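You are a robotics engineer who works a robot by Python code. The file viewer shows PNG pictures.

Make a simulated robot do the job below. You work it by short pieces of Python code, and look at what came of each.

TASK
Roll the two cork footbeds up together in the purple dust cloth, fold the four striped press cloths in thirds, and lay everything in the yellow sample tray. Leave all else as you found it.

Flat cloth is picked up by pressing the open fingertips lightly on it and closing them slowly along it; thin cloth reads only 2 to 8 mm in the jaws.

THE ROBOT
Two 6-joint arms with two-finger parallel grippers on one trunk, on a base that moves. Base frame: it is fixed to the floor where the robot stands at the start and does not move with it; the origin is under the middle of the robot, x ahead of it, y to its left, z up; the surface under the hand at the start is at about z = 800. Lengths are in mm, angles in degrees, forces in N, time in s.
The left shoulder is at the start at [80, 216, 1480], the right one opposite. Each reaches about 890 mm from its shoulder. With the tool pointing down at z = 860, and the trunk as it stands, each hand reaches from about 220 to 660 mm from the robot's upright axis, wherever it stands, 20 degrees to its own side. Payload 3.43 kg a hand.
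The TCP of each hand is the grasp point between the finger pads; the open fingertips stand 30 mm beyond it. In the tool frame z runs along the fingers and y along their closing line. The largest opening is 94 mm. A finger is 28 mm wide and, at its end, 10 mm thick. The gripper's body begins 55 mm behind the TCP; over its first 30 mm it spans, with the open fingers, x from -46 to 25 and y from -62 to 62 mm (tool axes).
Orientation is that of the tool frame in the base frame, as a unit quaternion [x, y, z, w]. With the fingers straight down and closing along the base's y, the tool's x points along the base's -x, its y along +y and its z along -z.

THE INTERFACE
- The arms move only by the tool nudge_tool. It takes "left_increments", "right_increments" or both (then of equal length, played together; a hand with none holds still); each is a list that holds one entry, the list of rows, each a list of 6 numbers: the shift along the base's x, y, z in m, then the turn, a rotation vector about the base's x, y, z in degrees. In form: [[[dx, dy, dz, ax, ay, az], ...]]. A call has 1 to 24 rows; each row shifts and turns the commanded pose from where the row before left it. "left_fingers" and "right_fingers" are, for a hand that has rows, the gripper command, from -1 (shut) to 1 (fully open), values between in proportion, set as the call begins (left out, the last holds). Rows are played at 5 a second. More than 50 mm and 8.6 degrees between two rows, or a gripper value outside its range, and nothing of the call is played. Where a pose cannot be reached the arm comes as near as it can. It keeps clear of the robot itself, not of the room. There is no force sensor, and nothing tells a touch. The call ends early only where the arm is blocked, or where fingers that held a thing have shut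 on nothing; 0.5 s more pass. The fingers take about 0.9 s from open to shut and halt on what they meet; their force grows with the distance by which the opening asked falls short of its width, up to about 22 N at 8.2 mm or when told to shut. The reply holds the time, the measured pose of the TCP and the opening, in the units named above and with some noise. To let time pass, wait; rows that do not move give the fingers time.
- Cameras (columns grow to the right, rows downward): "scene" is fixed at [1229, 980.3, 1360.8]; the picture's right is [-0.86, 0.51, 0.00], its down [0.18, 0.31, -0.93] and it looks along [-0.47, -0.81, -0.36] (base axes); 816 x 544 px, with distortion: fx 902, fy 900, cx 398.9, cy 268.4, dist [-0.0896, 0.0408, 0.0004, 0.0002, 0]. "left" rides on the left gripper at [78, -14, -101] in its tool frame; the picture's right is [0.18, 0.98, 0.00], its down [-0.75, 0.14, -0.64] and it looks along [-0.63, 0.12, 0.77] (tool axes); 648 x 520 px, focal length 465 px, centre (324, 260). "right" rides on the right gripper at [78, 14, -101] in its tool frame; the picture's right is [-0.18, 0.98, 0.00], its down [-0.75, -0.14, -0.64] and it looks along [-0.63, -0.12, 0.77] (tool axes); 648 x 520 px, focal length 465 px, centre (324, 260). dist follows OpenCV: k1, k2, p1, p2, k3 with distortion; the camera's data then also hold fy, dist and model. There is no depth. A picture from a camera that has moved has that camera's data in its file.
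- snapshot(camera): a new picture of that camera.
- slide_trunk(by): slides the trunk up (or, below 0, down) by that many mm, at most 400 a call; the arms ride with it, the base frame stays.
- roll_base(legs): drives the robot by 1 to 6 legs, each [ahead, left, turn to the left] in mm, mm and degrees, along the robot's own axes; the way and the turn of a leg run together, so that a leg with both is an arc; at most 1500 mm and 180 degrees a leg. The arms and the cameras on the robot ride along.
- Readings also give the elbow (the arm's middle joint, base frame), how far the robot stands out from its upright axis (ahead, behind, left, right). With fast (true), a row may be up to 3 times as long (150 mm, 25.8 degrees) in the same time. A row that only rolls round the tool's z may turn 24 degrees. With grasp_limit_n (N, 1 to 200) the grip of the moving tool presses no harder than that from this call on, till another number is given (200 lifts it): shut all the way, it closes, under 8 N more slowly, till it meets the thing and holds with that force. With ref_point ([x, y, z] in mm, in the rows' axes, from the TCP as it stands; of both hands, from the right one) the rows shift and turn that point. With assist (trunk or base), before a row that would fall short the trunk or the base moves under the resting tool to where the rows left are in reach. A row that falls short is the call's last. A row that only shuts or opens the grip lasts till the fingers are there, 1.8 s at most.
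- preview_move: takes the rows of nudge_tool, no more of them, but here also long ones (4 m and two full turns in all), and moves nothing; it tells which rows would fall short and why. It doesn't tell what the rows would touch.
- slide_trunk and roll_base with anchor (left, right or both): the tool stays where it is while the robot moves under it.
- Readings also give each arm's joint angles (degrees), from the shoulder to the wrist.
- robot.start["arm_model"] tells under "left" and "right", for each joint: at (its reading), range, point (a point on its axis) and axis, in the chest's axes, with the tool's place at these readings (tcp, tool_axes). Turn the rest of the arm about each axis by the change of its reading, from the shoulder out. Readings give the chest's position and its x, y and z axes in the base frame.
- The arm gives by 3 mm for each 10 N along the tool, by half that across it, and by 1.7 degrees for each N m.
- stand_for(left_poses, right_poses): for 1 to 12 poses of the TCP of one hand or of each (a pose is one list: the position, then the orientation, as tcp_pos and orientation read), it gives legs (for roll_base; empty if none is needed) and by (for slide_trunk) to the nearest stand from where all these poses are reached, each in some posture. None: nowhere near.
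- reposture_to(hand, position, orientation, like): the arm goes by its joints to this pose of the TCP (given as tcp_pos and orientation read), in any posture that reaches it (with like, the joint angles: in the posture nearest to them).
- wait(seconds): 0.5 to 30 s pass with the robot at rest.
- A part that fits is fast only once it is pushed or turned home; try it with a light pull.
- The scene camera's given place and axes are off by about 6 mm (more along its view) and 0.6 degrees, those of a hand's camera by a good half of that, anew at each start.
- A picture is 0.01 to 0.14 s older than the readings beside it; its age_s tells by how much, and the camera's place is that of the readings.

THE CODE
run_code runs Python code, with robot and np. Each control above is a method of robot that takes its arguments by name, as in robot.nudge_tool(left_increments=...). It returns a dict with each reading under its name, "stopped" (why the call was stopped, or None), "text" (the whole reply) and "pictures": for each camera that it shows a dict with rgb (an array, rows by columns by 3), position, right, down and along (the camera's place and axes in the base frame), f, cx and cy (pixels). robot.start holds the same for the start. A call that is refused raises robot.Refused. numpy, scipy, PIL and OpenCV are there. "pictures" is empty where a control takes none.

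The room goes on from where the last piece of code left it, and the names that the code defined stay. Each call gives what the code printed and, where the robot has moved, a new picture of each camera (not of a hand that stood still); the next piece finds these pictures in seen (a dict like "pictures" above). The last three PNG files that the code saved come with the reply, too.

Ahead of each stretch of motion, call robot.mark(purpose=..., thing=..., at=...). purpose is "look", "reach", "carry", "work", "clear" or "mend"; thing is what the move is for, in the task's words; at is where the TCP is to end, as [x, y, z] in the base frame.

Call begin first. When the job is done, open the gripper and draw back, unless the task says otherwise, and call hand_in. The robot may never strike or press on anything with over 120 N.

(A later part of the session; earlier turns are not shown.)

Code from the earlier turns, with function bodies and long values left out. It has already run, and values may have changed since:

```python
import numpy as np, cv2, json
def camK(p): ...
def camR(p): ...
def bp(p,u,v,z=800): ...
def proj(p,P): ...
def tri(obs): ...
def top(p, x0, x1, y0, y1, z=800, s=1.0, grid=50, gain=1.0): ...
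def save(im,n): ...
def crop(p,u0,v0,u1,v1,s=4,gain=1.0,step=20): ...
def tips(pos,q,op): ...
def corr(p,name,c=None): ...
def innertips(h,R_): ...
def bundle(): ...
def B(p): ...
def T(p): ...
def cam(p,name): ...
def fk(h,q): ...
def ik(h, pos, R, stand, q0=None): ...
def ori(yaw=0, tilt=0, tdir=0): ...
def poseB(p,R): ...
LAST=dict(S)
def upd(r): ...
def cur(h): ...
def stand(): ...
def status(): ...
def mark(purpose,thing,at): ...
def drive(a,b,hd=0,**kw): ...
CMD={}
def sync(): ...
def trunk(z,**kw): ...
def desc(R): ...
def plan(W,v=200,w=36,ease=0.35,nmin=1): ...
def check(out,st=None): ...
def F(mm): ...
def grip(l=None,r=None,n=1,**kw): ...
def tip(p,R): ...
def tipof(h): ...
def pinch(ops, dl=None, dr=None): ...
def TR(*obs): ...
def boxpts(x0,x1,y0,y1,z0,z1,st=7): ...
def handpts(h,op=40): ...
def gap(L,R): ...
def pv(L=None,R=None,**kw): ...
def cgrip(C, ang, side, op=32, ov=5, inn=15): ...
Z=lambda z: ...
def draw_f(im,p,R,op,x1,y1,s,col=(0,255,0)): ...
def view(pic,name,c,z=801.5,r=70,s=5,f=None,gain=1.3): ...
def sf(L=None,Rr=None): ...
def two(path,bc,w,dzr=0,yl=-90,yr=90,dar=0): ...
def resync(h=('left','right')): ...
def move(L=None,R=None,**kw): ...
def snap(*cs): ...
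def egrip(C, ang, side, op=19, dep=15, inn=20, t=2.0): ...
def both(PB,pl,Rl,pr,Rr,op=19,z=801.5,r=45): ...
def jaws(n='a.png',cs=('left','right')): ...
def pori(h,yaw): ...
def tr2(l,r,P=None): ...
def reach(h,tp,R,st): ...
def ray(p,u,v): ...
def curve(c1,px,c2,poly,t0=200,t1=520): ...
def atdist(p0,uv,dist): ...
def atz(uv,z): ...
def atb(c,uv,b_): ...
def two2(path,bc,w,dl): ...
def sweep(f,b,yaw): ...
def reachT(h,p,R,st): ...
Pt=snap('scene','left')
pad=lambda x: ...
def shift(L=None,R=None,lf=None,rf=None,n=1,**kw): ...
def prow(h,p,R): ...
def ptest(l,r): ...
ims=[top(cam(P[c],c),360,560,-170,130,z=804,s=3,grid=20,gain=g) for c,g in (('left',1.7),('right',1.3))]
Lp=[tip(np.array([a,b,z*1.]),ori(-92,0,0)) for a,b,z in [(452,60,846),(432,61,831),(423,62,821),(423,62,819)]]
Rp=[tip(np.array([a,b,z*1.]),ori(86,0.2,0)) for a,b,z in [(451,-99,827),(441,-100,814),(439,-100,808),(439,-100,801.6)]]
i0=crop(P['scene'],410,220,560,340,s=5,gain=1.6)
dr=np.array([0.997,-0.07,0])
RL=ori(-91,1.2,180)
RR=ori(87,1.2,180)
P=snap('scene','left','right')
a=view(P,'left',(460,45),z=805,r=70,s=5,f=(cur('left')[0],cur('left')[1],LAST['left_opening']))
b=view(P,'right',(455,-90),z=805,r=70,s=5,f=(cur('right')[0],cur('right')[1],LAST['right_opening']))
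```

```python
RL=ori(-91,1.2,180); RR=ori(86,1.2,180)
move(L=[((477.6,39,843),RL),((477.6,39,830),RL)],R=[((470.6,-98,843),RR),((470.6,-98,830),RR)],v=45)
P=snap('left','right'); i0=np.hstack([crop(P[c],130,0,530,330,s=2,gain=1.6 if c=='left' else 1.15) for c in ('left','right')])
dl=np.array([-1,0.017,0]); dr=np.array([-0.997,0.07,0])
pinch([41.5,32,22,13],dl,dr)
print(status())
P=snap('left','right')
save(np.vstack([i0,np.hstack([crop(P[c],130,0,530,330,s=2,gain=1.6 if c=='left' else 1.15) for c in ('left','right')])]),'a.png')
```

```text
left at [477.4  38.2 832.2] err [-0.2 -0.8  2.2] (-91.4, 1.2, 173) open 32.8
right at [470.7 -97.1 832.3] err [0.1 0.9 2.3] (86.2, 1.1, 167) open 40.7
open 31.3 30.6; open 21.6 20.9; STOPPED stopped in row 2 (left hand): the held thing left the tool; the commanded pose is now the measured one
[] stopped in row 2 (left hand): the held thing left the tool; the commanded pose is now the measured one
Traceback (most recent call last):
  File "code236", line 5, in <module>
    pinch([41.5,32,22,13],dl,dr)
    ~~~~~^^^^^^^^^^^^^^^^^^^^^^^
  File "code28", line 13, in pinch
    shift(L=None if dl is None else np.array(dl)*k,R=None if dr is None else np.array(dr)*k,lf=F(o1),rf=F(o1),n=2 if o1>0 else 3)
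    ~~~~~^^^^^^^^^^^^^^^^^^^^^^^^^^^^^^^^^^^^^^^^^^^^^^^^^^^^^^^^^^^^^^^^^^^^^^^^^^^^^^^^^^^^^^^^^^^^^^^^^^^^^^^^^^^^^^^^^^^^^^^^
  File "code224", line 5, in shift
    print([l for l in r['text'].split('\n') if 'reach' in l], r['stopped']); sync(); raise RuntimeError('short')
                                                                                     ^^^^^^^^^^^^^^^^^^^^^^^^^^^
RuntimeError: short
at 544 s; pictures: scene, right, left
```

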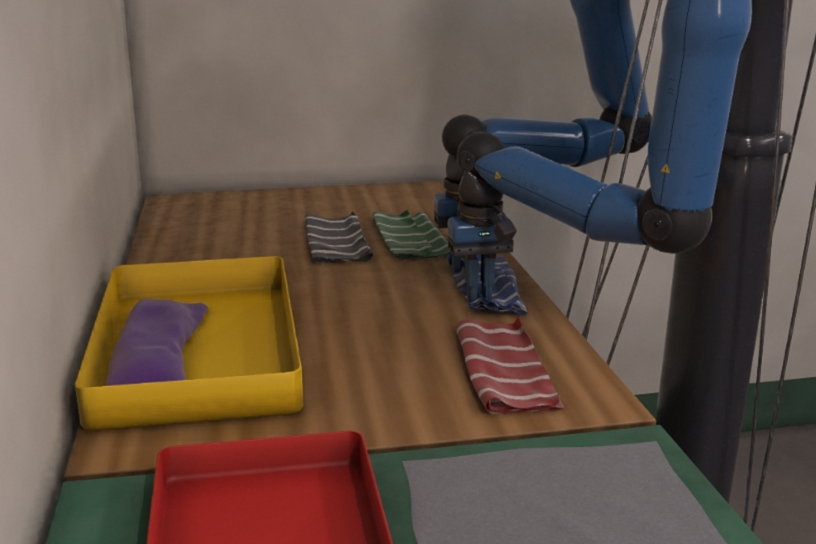

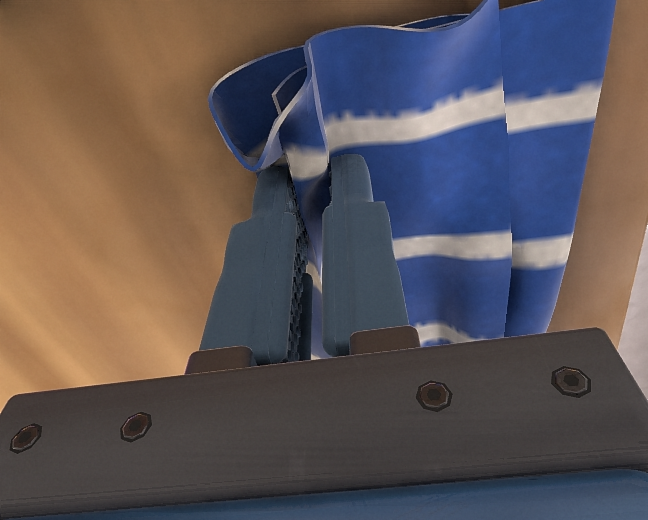

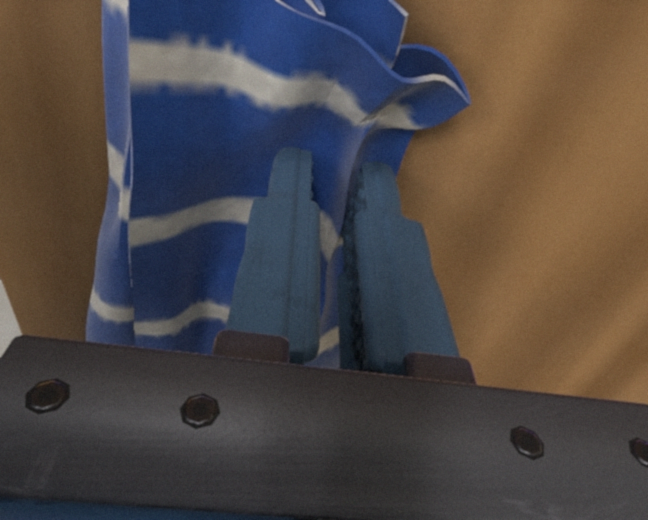

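```python
print(status())
P=snap('left','right','scene')
save(np.vstack([i0,np.hstack([crop(P[c],130,0,530,330,s=2,gain=1.8 if c=='left' else 1.25) for c in ('left','right')])]),'a.png')
save(crop(P['scene'],440,255,530,325,s=12,gain=2.0),'v.png')
```

```text
left [464.5  38.  833.3] (-91.3, 0.7, -177) open 13.3 q [-52.6, -5.0, 0.0, 106.5, 0.6, -101.9, -38.4]
right [457.7 -95.6 833.3] (86.2, 0.8, 151) open 11.5 q [-11.5, -26.0, 0.0, 123.5, 0.4, -98.2, -74.7]
stand [ 190.3   80.5    0.2 1375.3] clock 544.2
None
at 544 s; pictures: a.png, v.png
```

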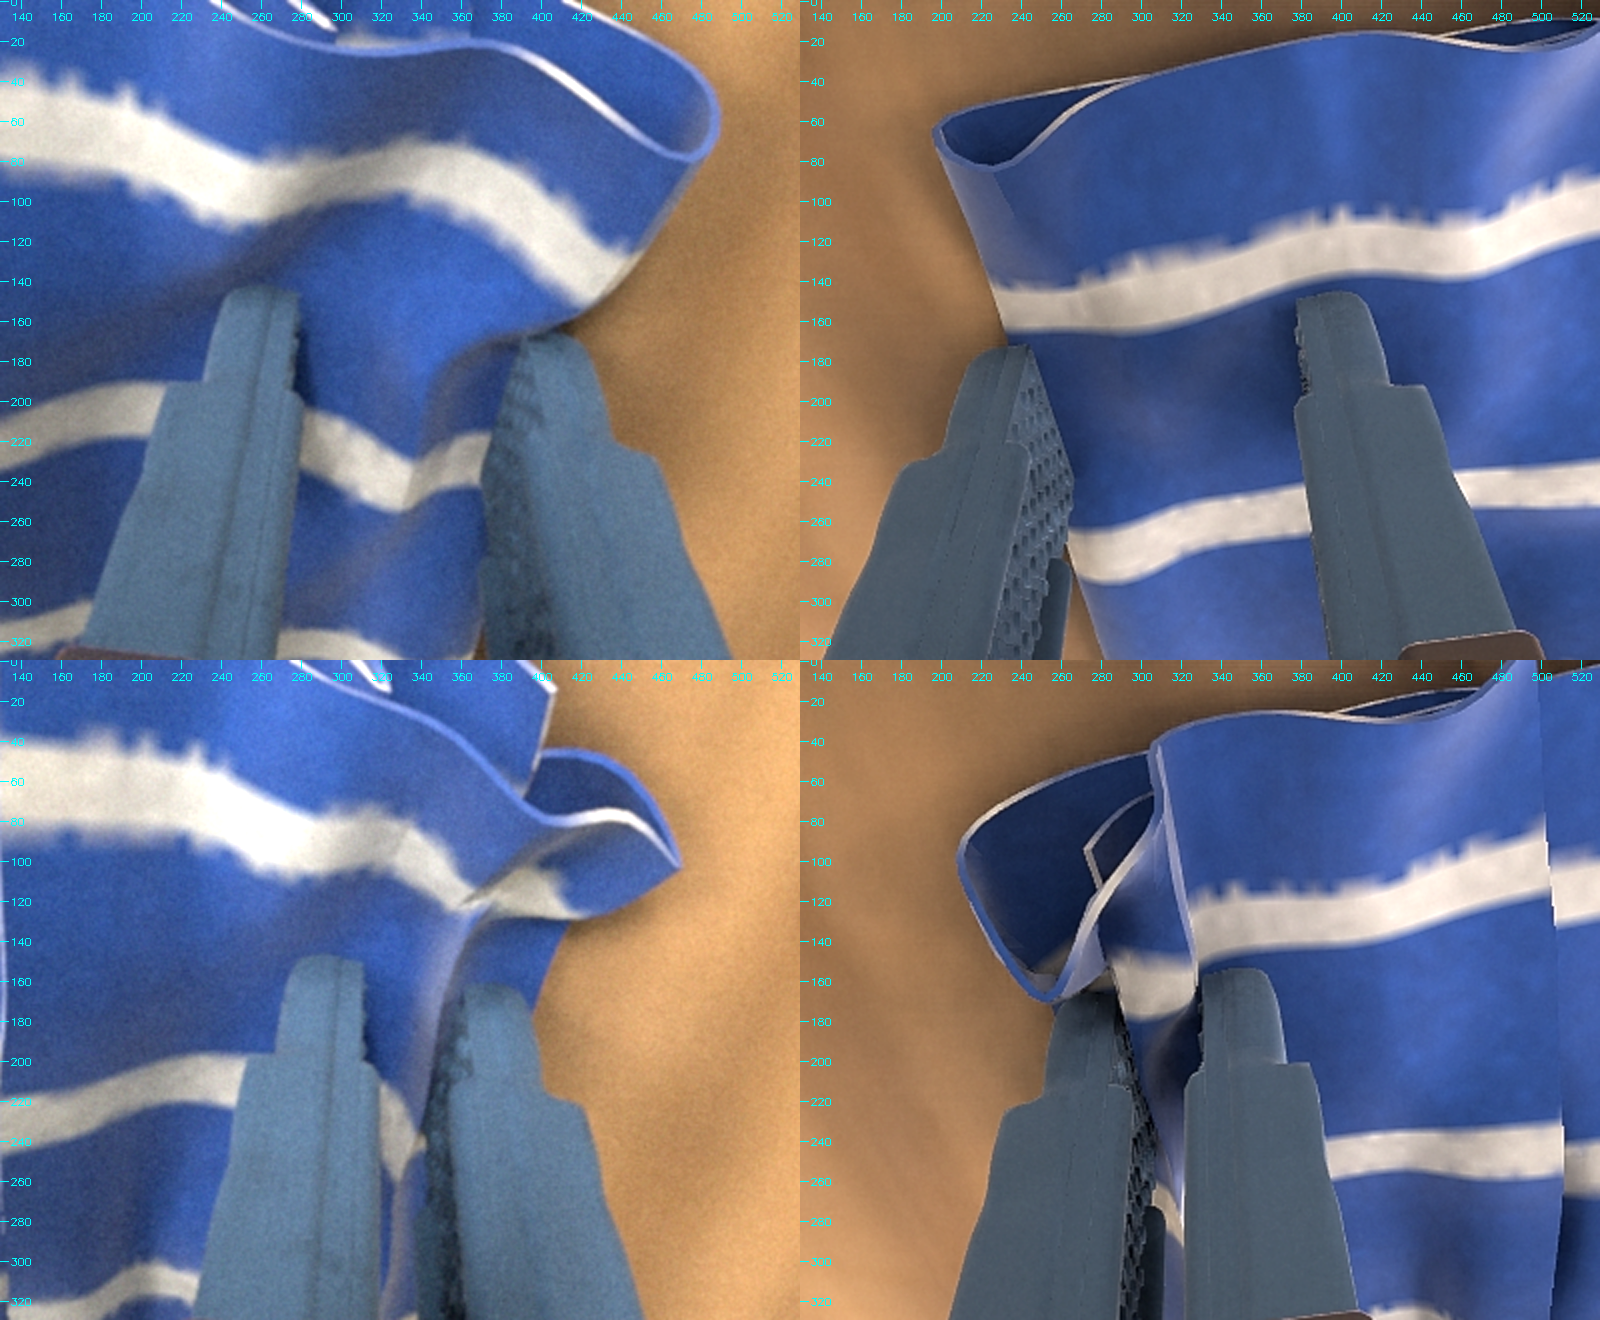

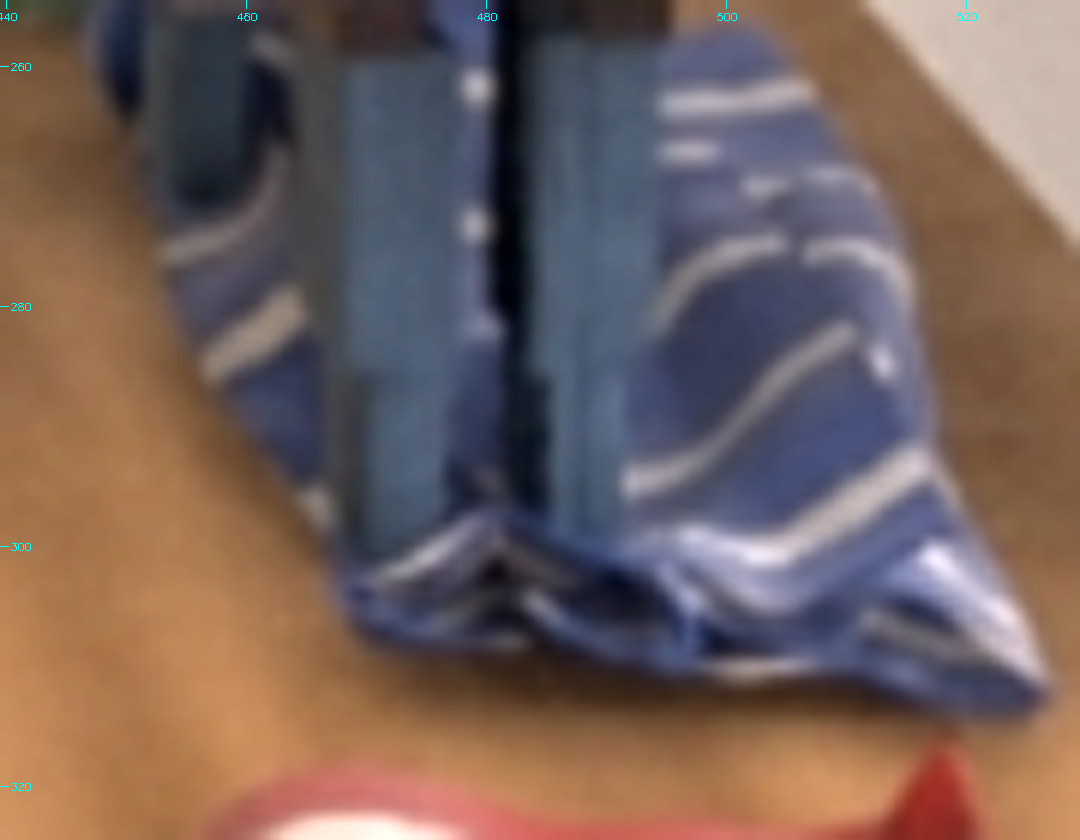

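```python
shift(L=dl*3.5+[0,0,-2.5],R=dr*3+[0,0,-2.5],lf=-1,rf=-1,n=4)
print(status())
P=snap('left','right','scene')
save(np.hstack([crop(P[c],130,0,530,330,s=2,gain=1.8 if c=='left' else 1.25) for c in ('left','right')]),'a.png')
```

```text
left [462.1  37.8 833.4] (-91.2, 0.7, -157) open 3.2 q [-53.0, -5.2, 0.0, 106.7, 0.6, -101.7, -37.9]
right [456.5 -95.7 833.9] (86.2, 0.5, 143) open 7.9 q [-11.5, -26.4, 0.0, 123.8, 0.4, -97.7, -74.7]
stand [ 190.3   81.1    0.2 1375.6] clock 545.5
None
at 546 s; pictures: scene, right, left, a.png
```

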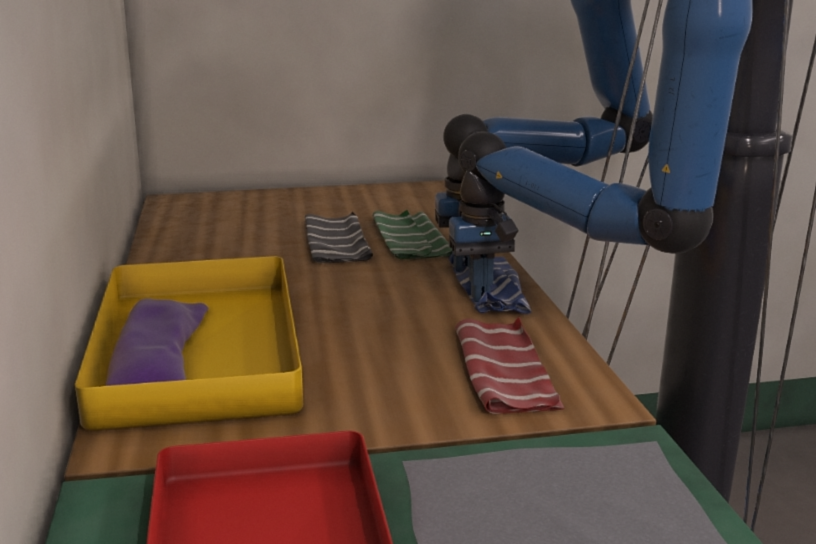

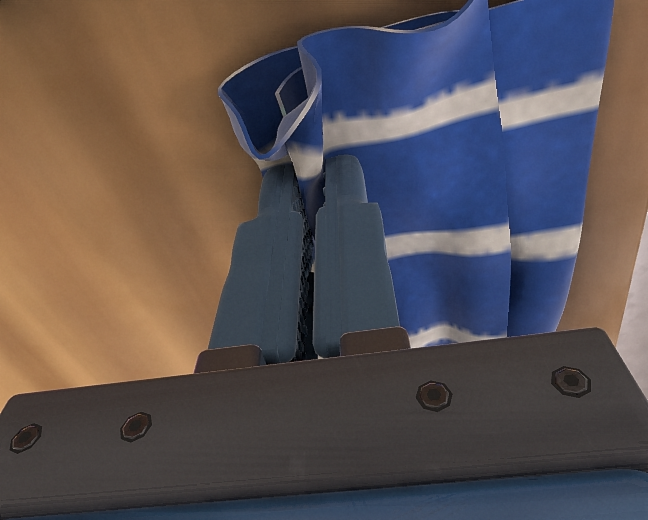

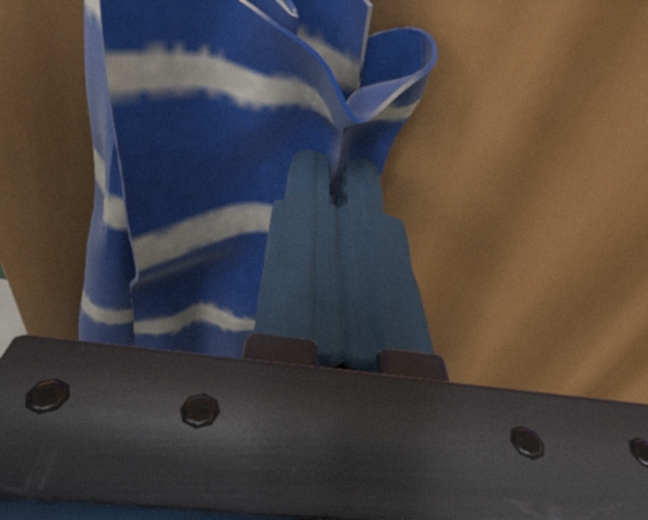

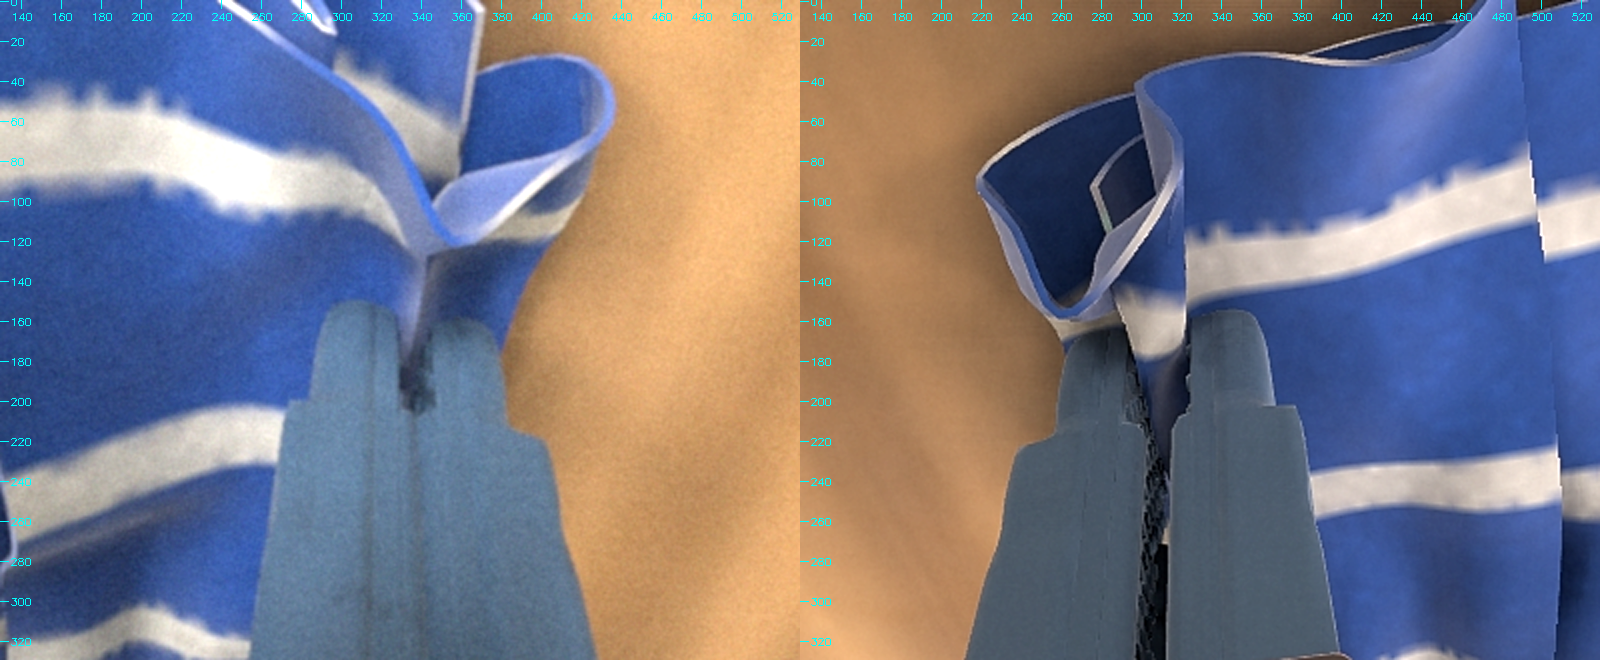

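```python
pl,pr=CMD['left'][0].copy(),CMD['right'][0].copy()
move(L=[(pl+[0,0,23],None)],R=[(pr+[0,0,23],None)],v=45)
P=snap('left','right','scene')
save(np.hstack([crop(P[c],130,0,530,330,s=2,gain=1.8 if c=='left' else 1.25) for c in ('left','right')]),'a.png')
save(crop(P['scene'],440,245,535,325,s=11,gain=2.0),'v.png')
```

```text
left at [461.5  38.  853.3] err [ 0.5 -0.1 -0.5] (-91.2, 0.7, -177) open 2.2
right at [454.8 -96.1 853.1] err [ 0.1 -0.7 -0.7] (86.2, 0.8, 151) open 2.9
at 547 s; pictures: scene, right, left, a.png, v.png
```

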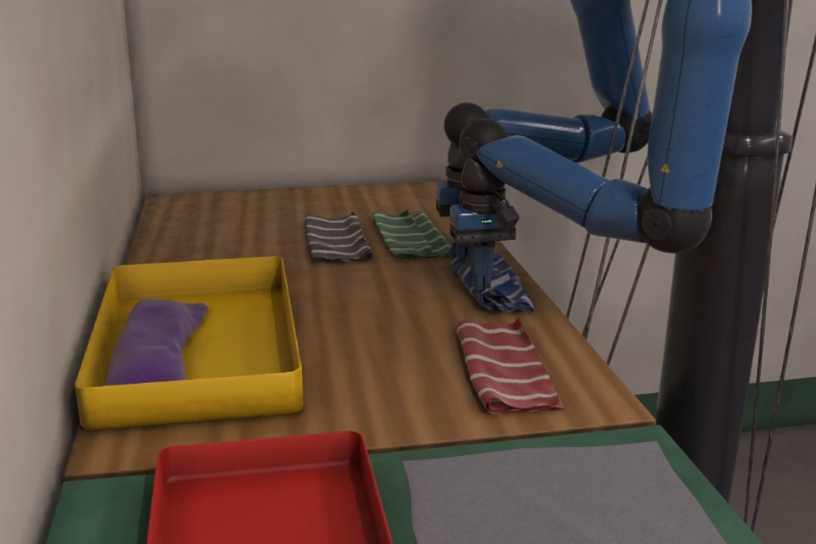

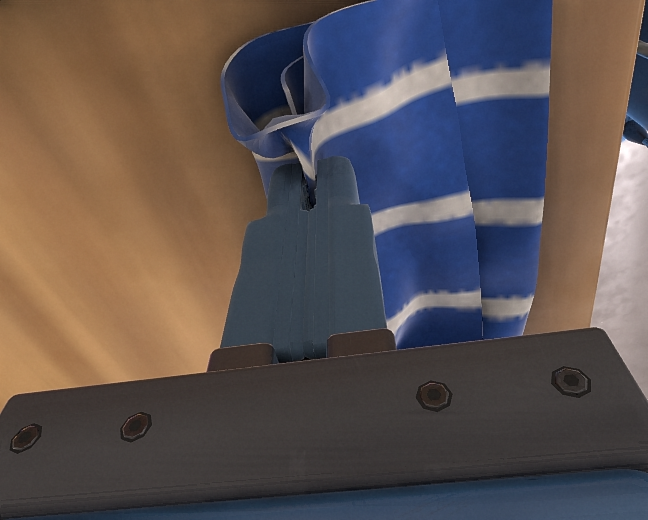

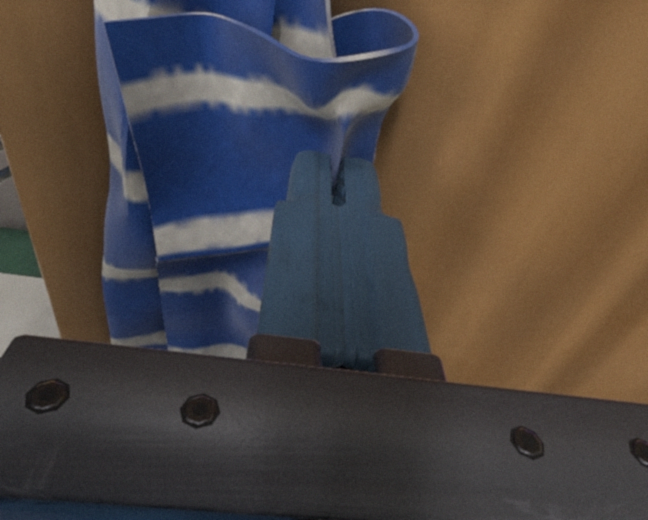

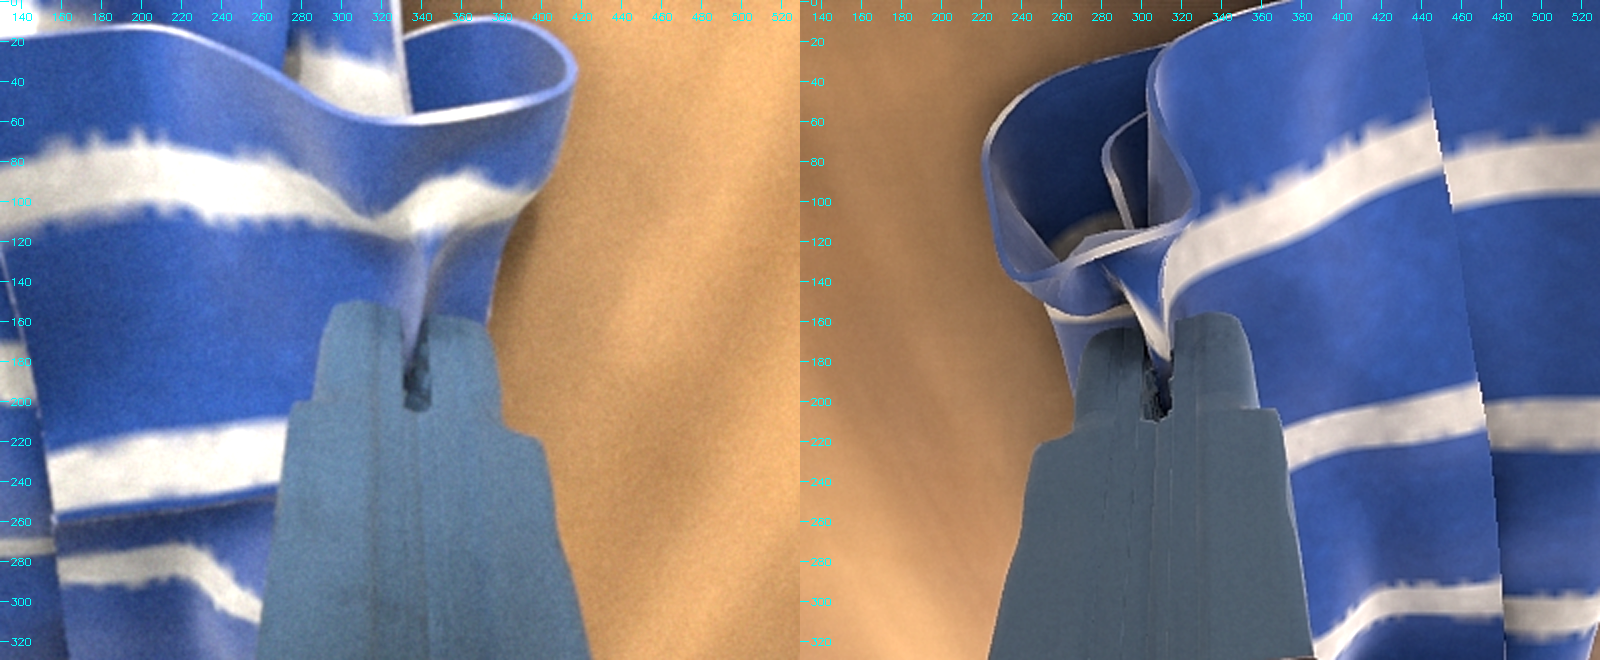

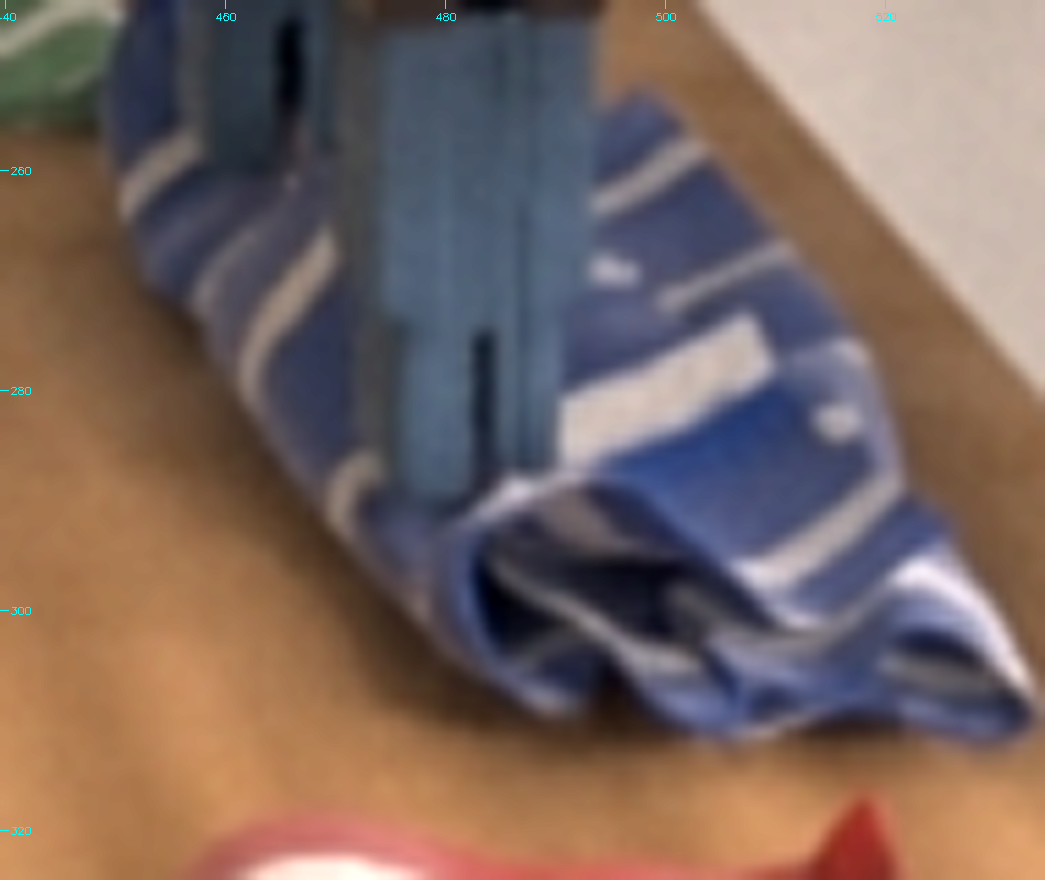

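```python
cs=cam(P['scene'],'scene')
save(top(cs,380,1060,-200,460,z=803,s=1.5,grid=50,gain=1.5),'a.png')
print('red right end',bp(cs,457,329,803),bp(cs,520,326,803))
print('rim',[np.round(bp(cs,u_,v_,856),0) for u_,v_ in ((281,258),(300,368),(114,268))],'foot',bp(cs,302,411,800))
cl=cam(Pt['left'],'left')
save(top(cl,740,1060,-110,260,z=856,s=2.5,grid=20,gain=1.4),'v.png')
```

```text
red right end [526.79895365 146.09982491 803.        ] [431.78337705 153.07520563 803.        ]
rim [array([771., -64., 856.]), array([771., 335., 856.]), array([1038.,  -67.,  856.])] foot [771.82727912 342.23107311 800.        ]
at 547 s; pictures: a.png, v.png
```

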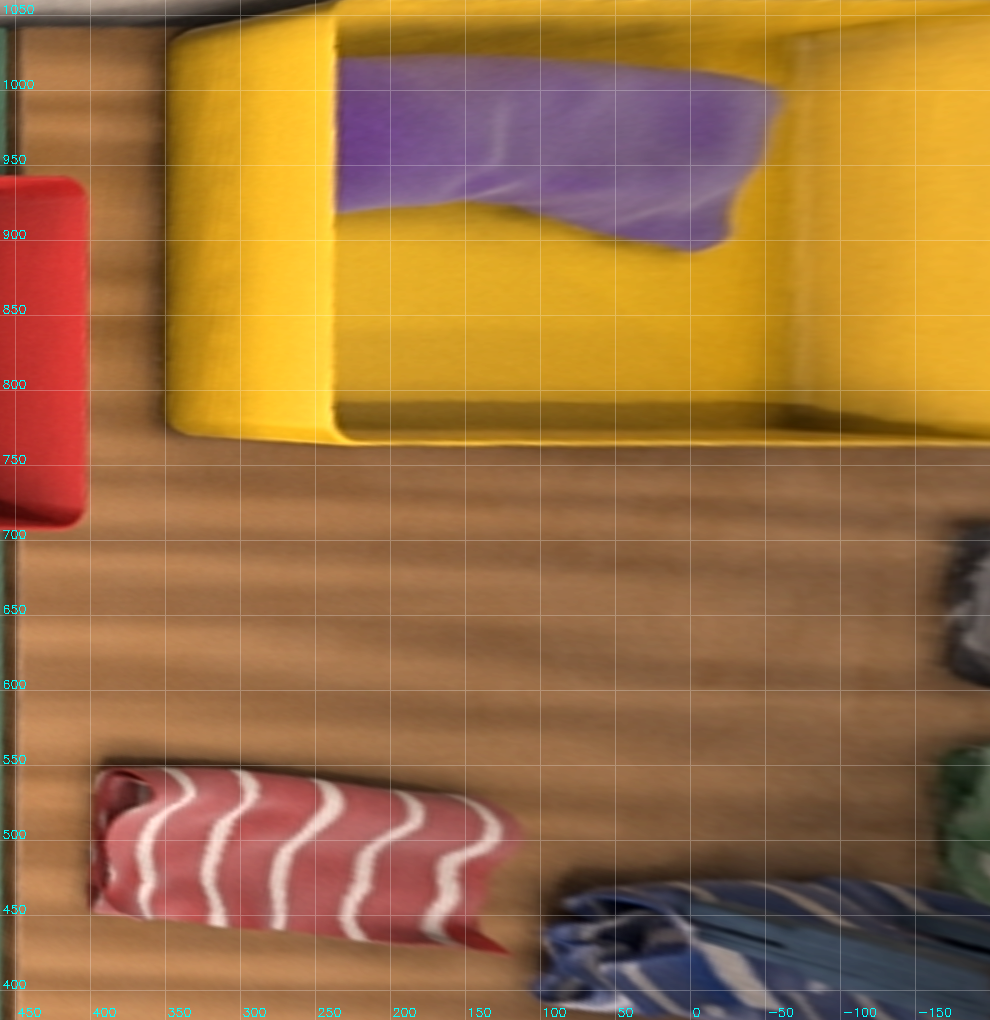

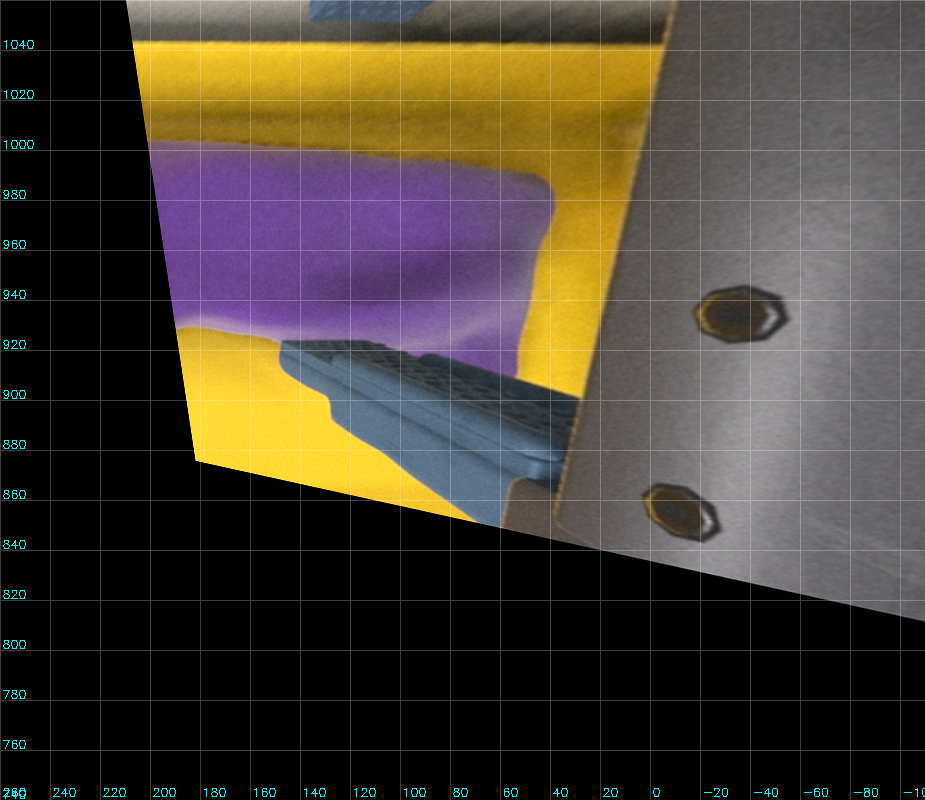

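```python
mark('carry','blue press cloth',(900,140,865))
RL=ori(-90,0,0); RR=ori(90,0,0)
move(L=[((500,40,853),RL),((570,48,853),RL)],R=[((497,-95,853),RR),((570,-88,853),RR)],v=80)
P=snap('left','right','scene')
save(crop(P['scene'],350,230,500,330,s=8,gain=1.9),'a.png')
ims=[top(cam(P[c],c),420,620,-170,130,z=804,s=3,grid=20,gain=g) for c,g in (('left',1.7),('right',1.3))]
save(np.vstack(ims[:2]),'v.png')
```

```text
left at [570.2  47.3 852.6] err [ 0.2 -0.7 -0.4] (-89.9, 0.1, 145) open 2.2
right at [570.5 -88.8 852.1] err [ 0.5 -0.8 -0.9] (89.7, 0.1, -125) open 2.9
at 550 s; pictures: scene, right, left, a.png, v.png
```

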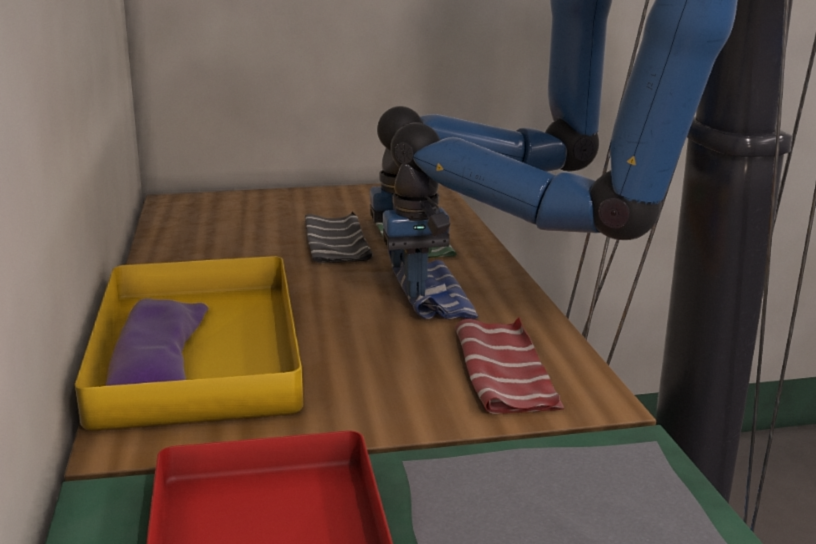

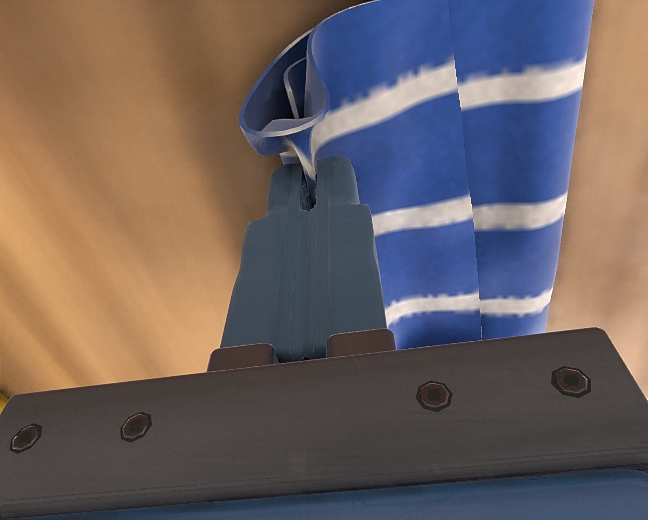

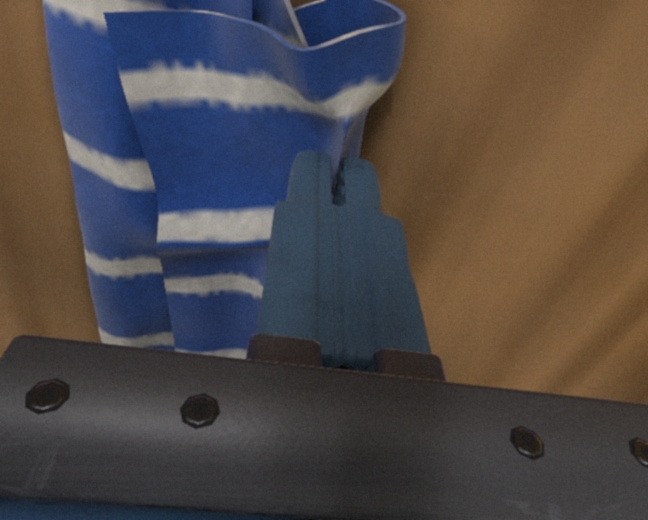

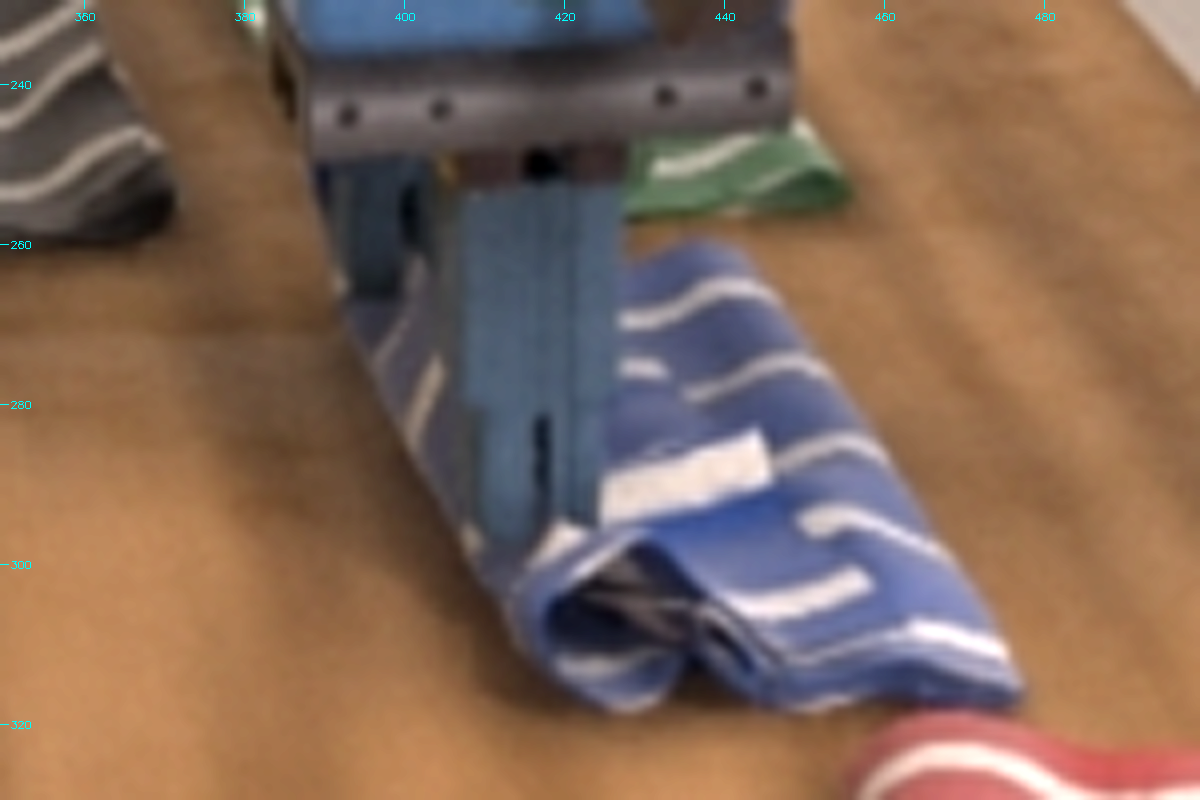

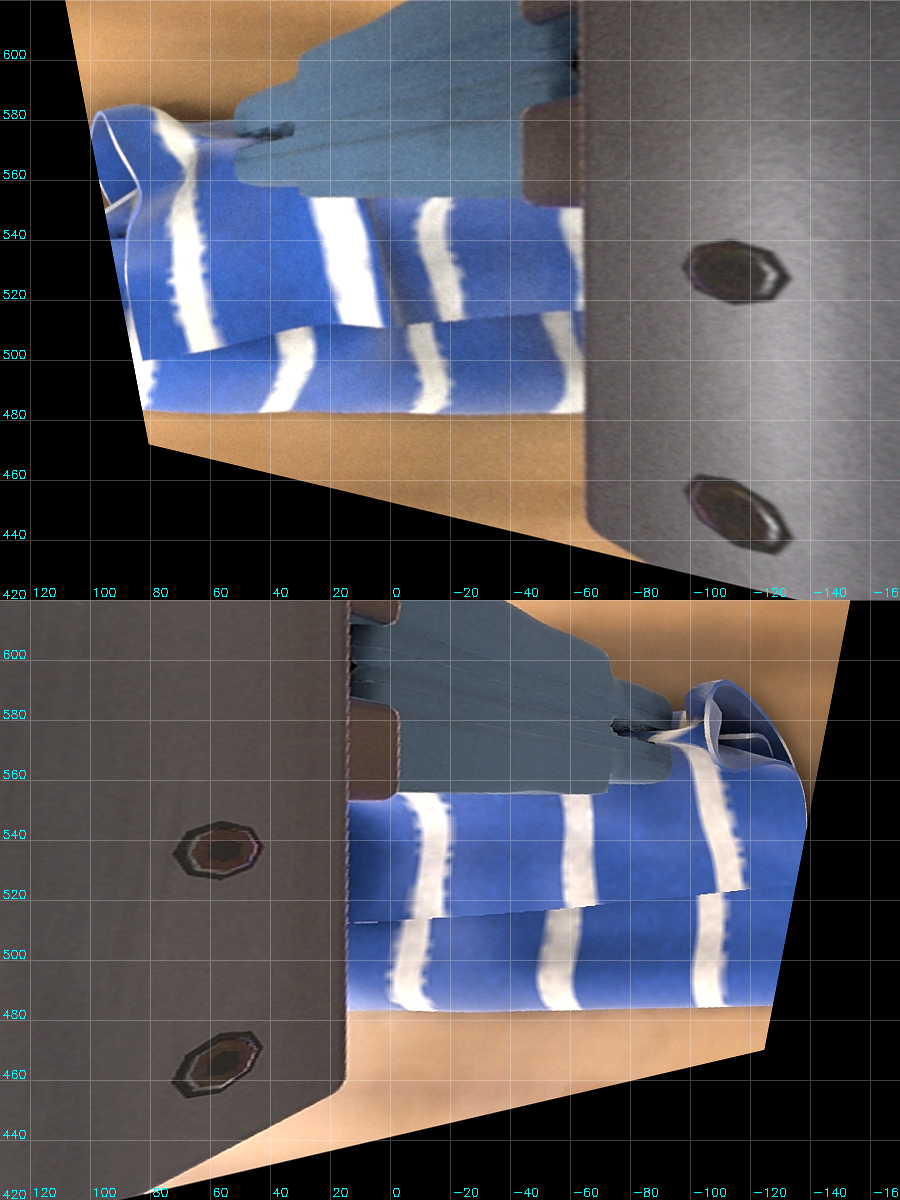

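```python
RL=ori(-90,2,0); RR=ori(90,2,0)
move(L=[((590,50,872),RL),((605,52,900),RL)],R=[((590,-86,872),RR),((605,-84,900),RR)],v=70)
P=snap('left','right','scene')
save(crop(P['scene'],340,220,490,330,s=8,gain=1.9),'a.png')
save(np.hstack([crop(P[c],130,0,530,330,s=2,gain=1.8 if c=='left' else 1.25) for c in ('left','right')]),'v.png')
```

```text
left at [604.5  51.7 899.5] err [-0.5 -0.3 -0.5] (-89.9, 1.9, 3) open 2.2
right at [605.7 -84.9 899.4] err [ 0.7 -0.9 -0.6] (90.2, 1.9, -7) open 2.9
at 552 s; pictures: scene, right, left, a.png, v.png
```

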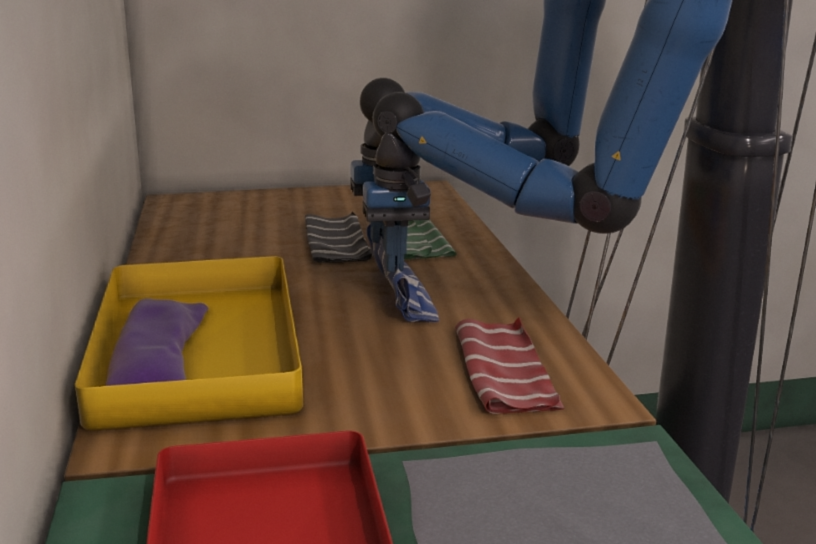

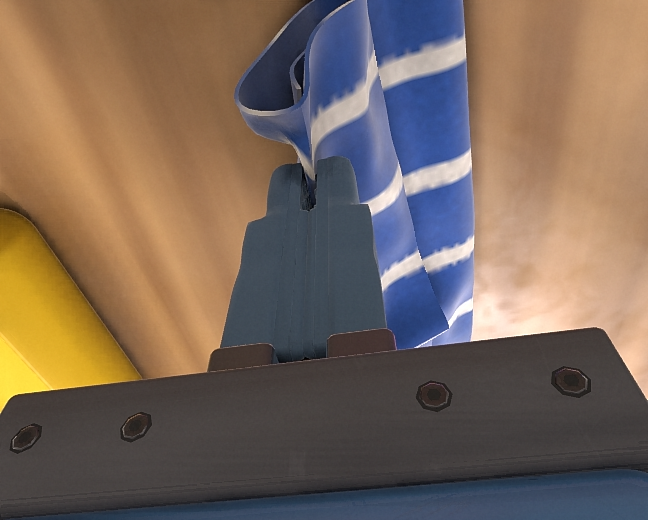

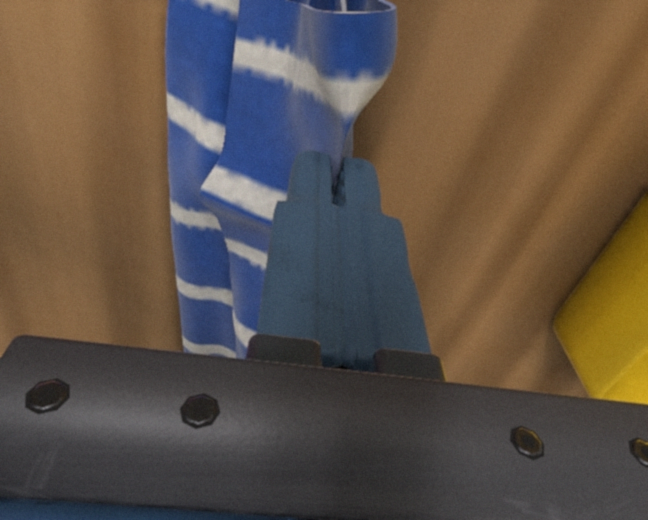

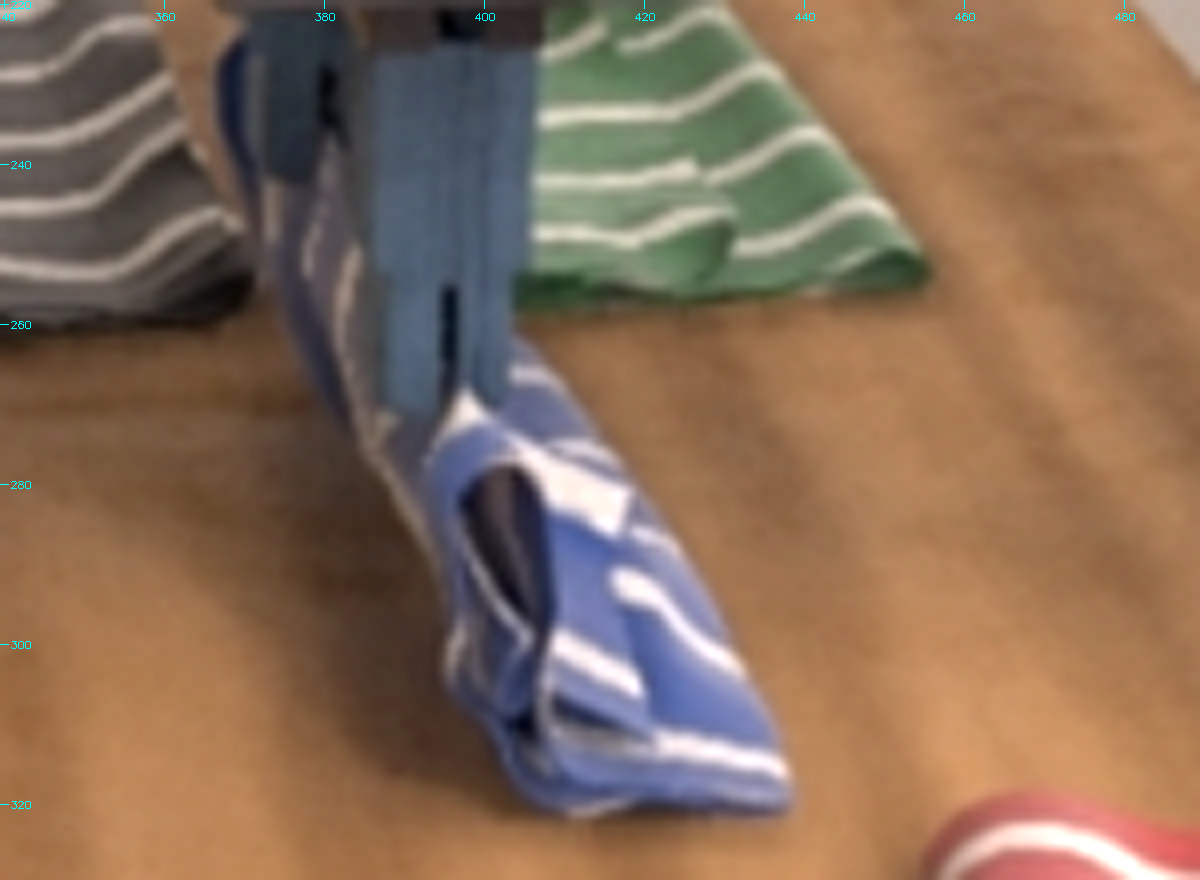

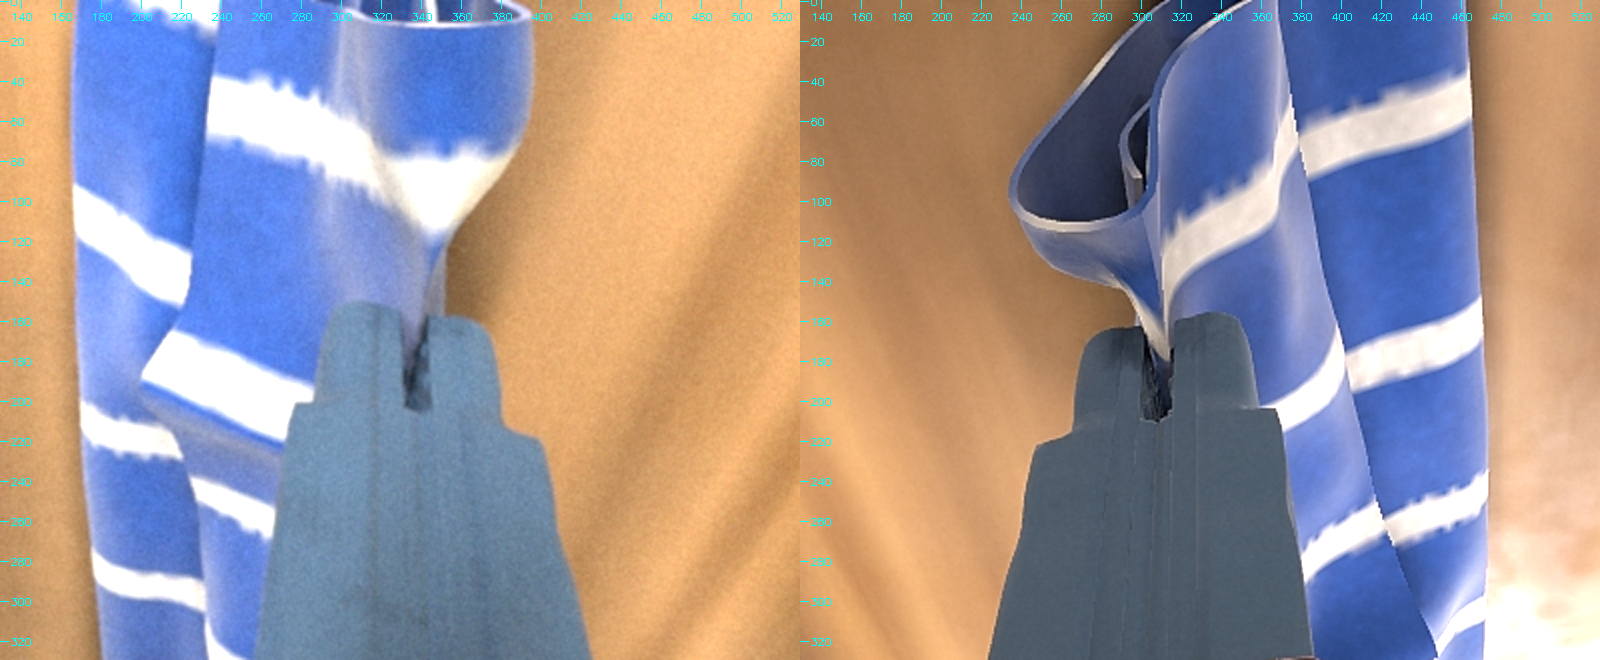

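```python
RL=ori(-90,7,0); RR=ori(90,7,0)
W=dict(L=[((612,56,925),ori(-90,4,0)),((630,70,955),RL)],R=[((612,-80,925),ori(90,4,0)),((630,-66,955),RR)])
move(**W,v=70)
P=snap('left','right','scene')
save(crop(P['scene'],320,200,470,330,s=7,gain=1.9),'a.png')
save(np.hstack([crop(P[c],130,0,530,330,s=2,gain=1.8 if c=='left' else 1.25) for c in ('left','right')]),'v.png'); print(status())
```

```text
right hand would fall short: row 6 (row 6: joint 5 at its end (1 is at the shoulder); short by 10.0 mm and 0.0 degrees; the last pose is in reach with the trunk moved by 50.0 mm; with assist the robot looks for a place from which the rows are in reach)
Traceback (most recent call last):
  File "code243", line 3, in <module>
    move(**W,v=70)
    ~~~~^^^^^^^^^^
  File "code56", line 16, in move
    if 'every row is in reach' not in t or 'fall short' in t: print(t); raise RuntimeError('preview')
                                                                        ^^^^^^^^^^^^^^^^^^^^^^^^^^^^^
RuntimeError: preview
at 552 s; pictures: scene
```

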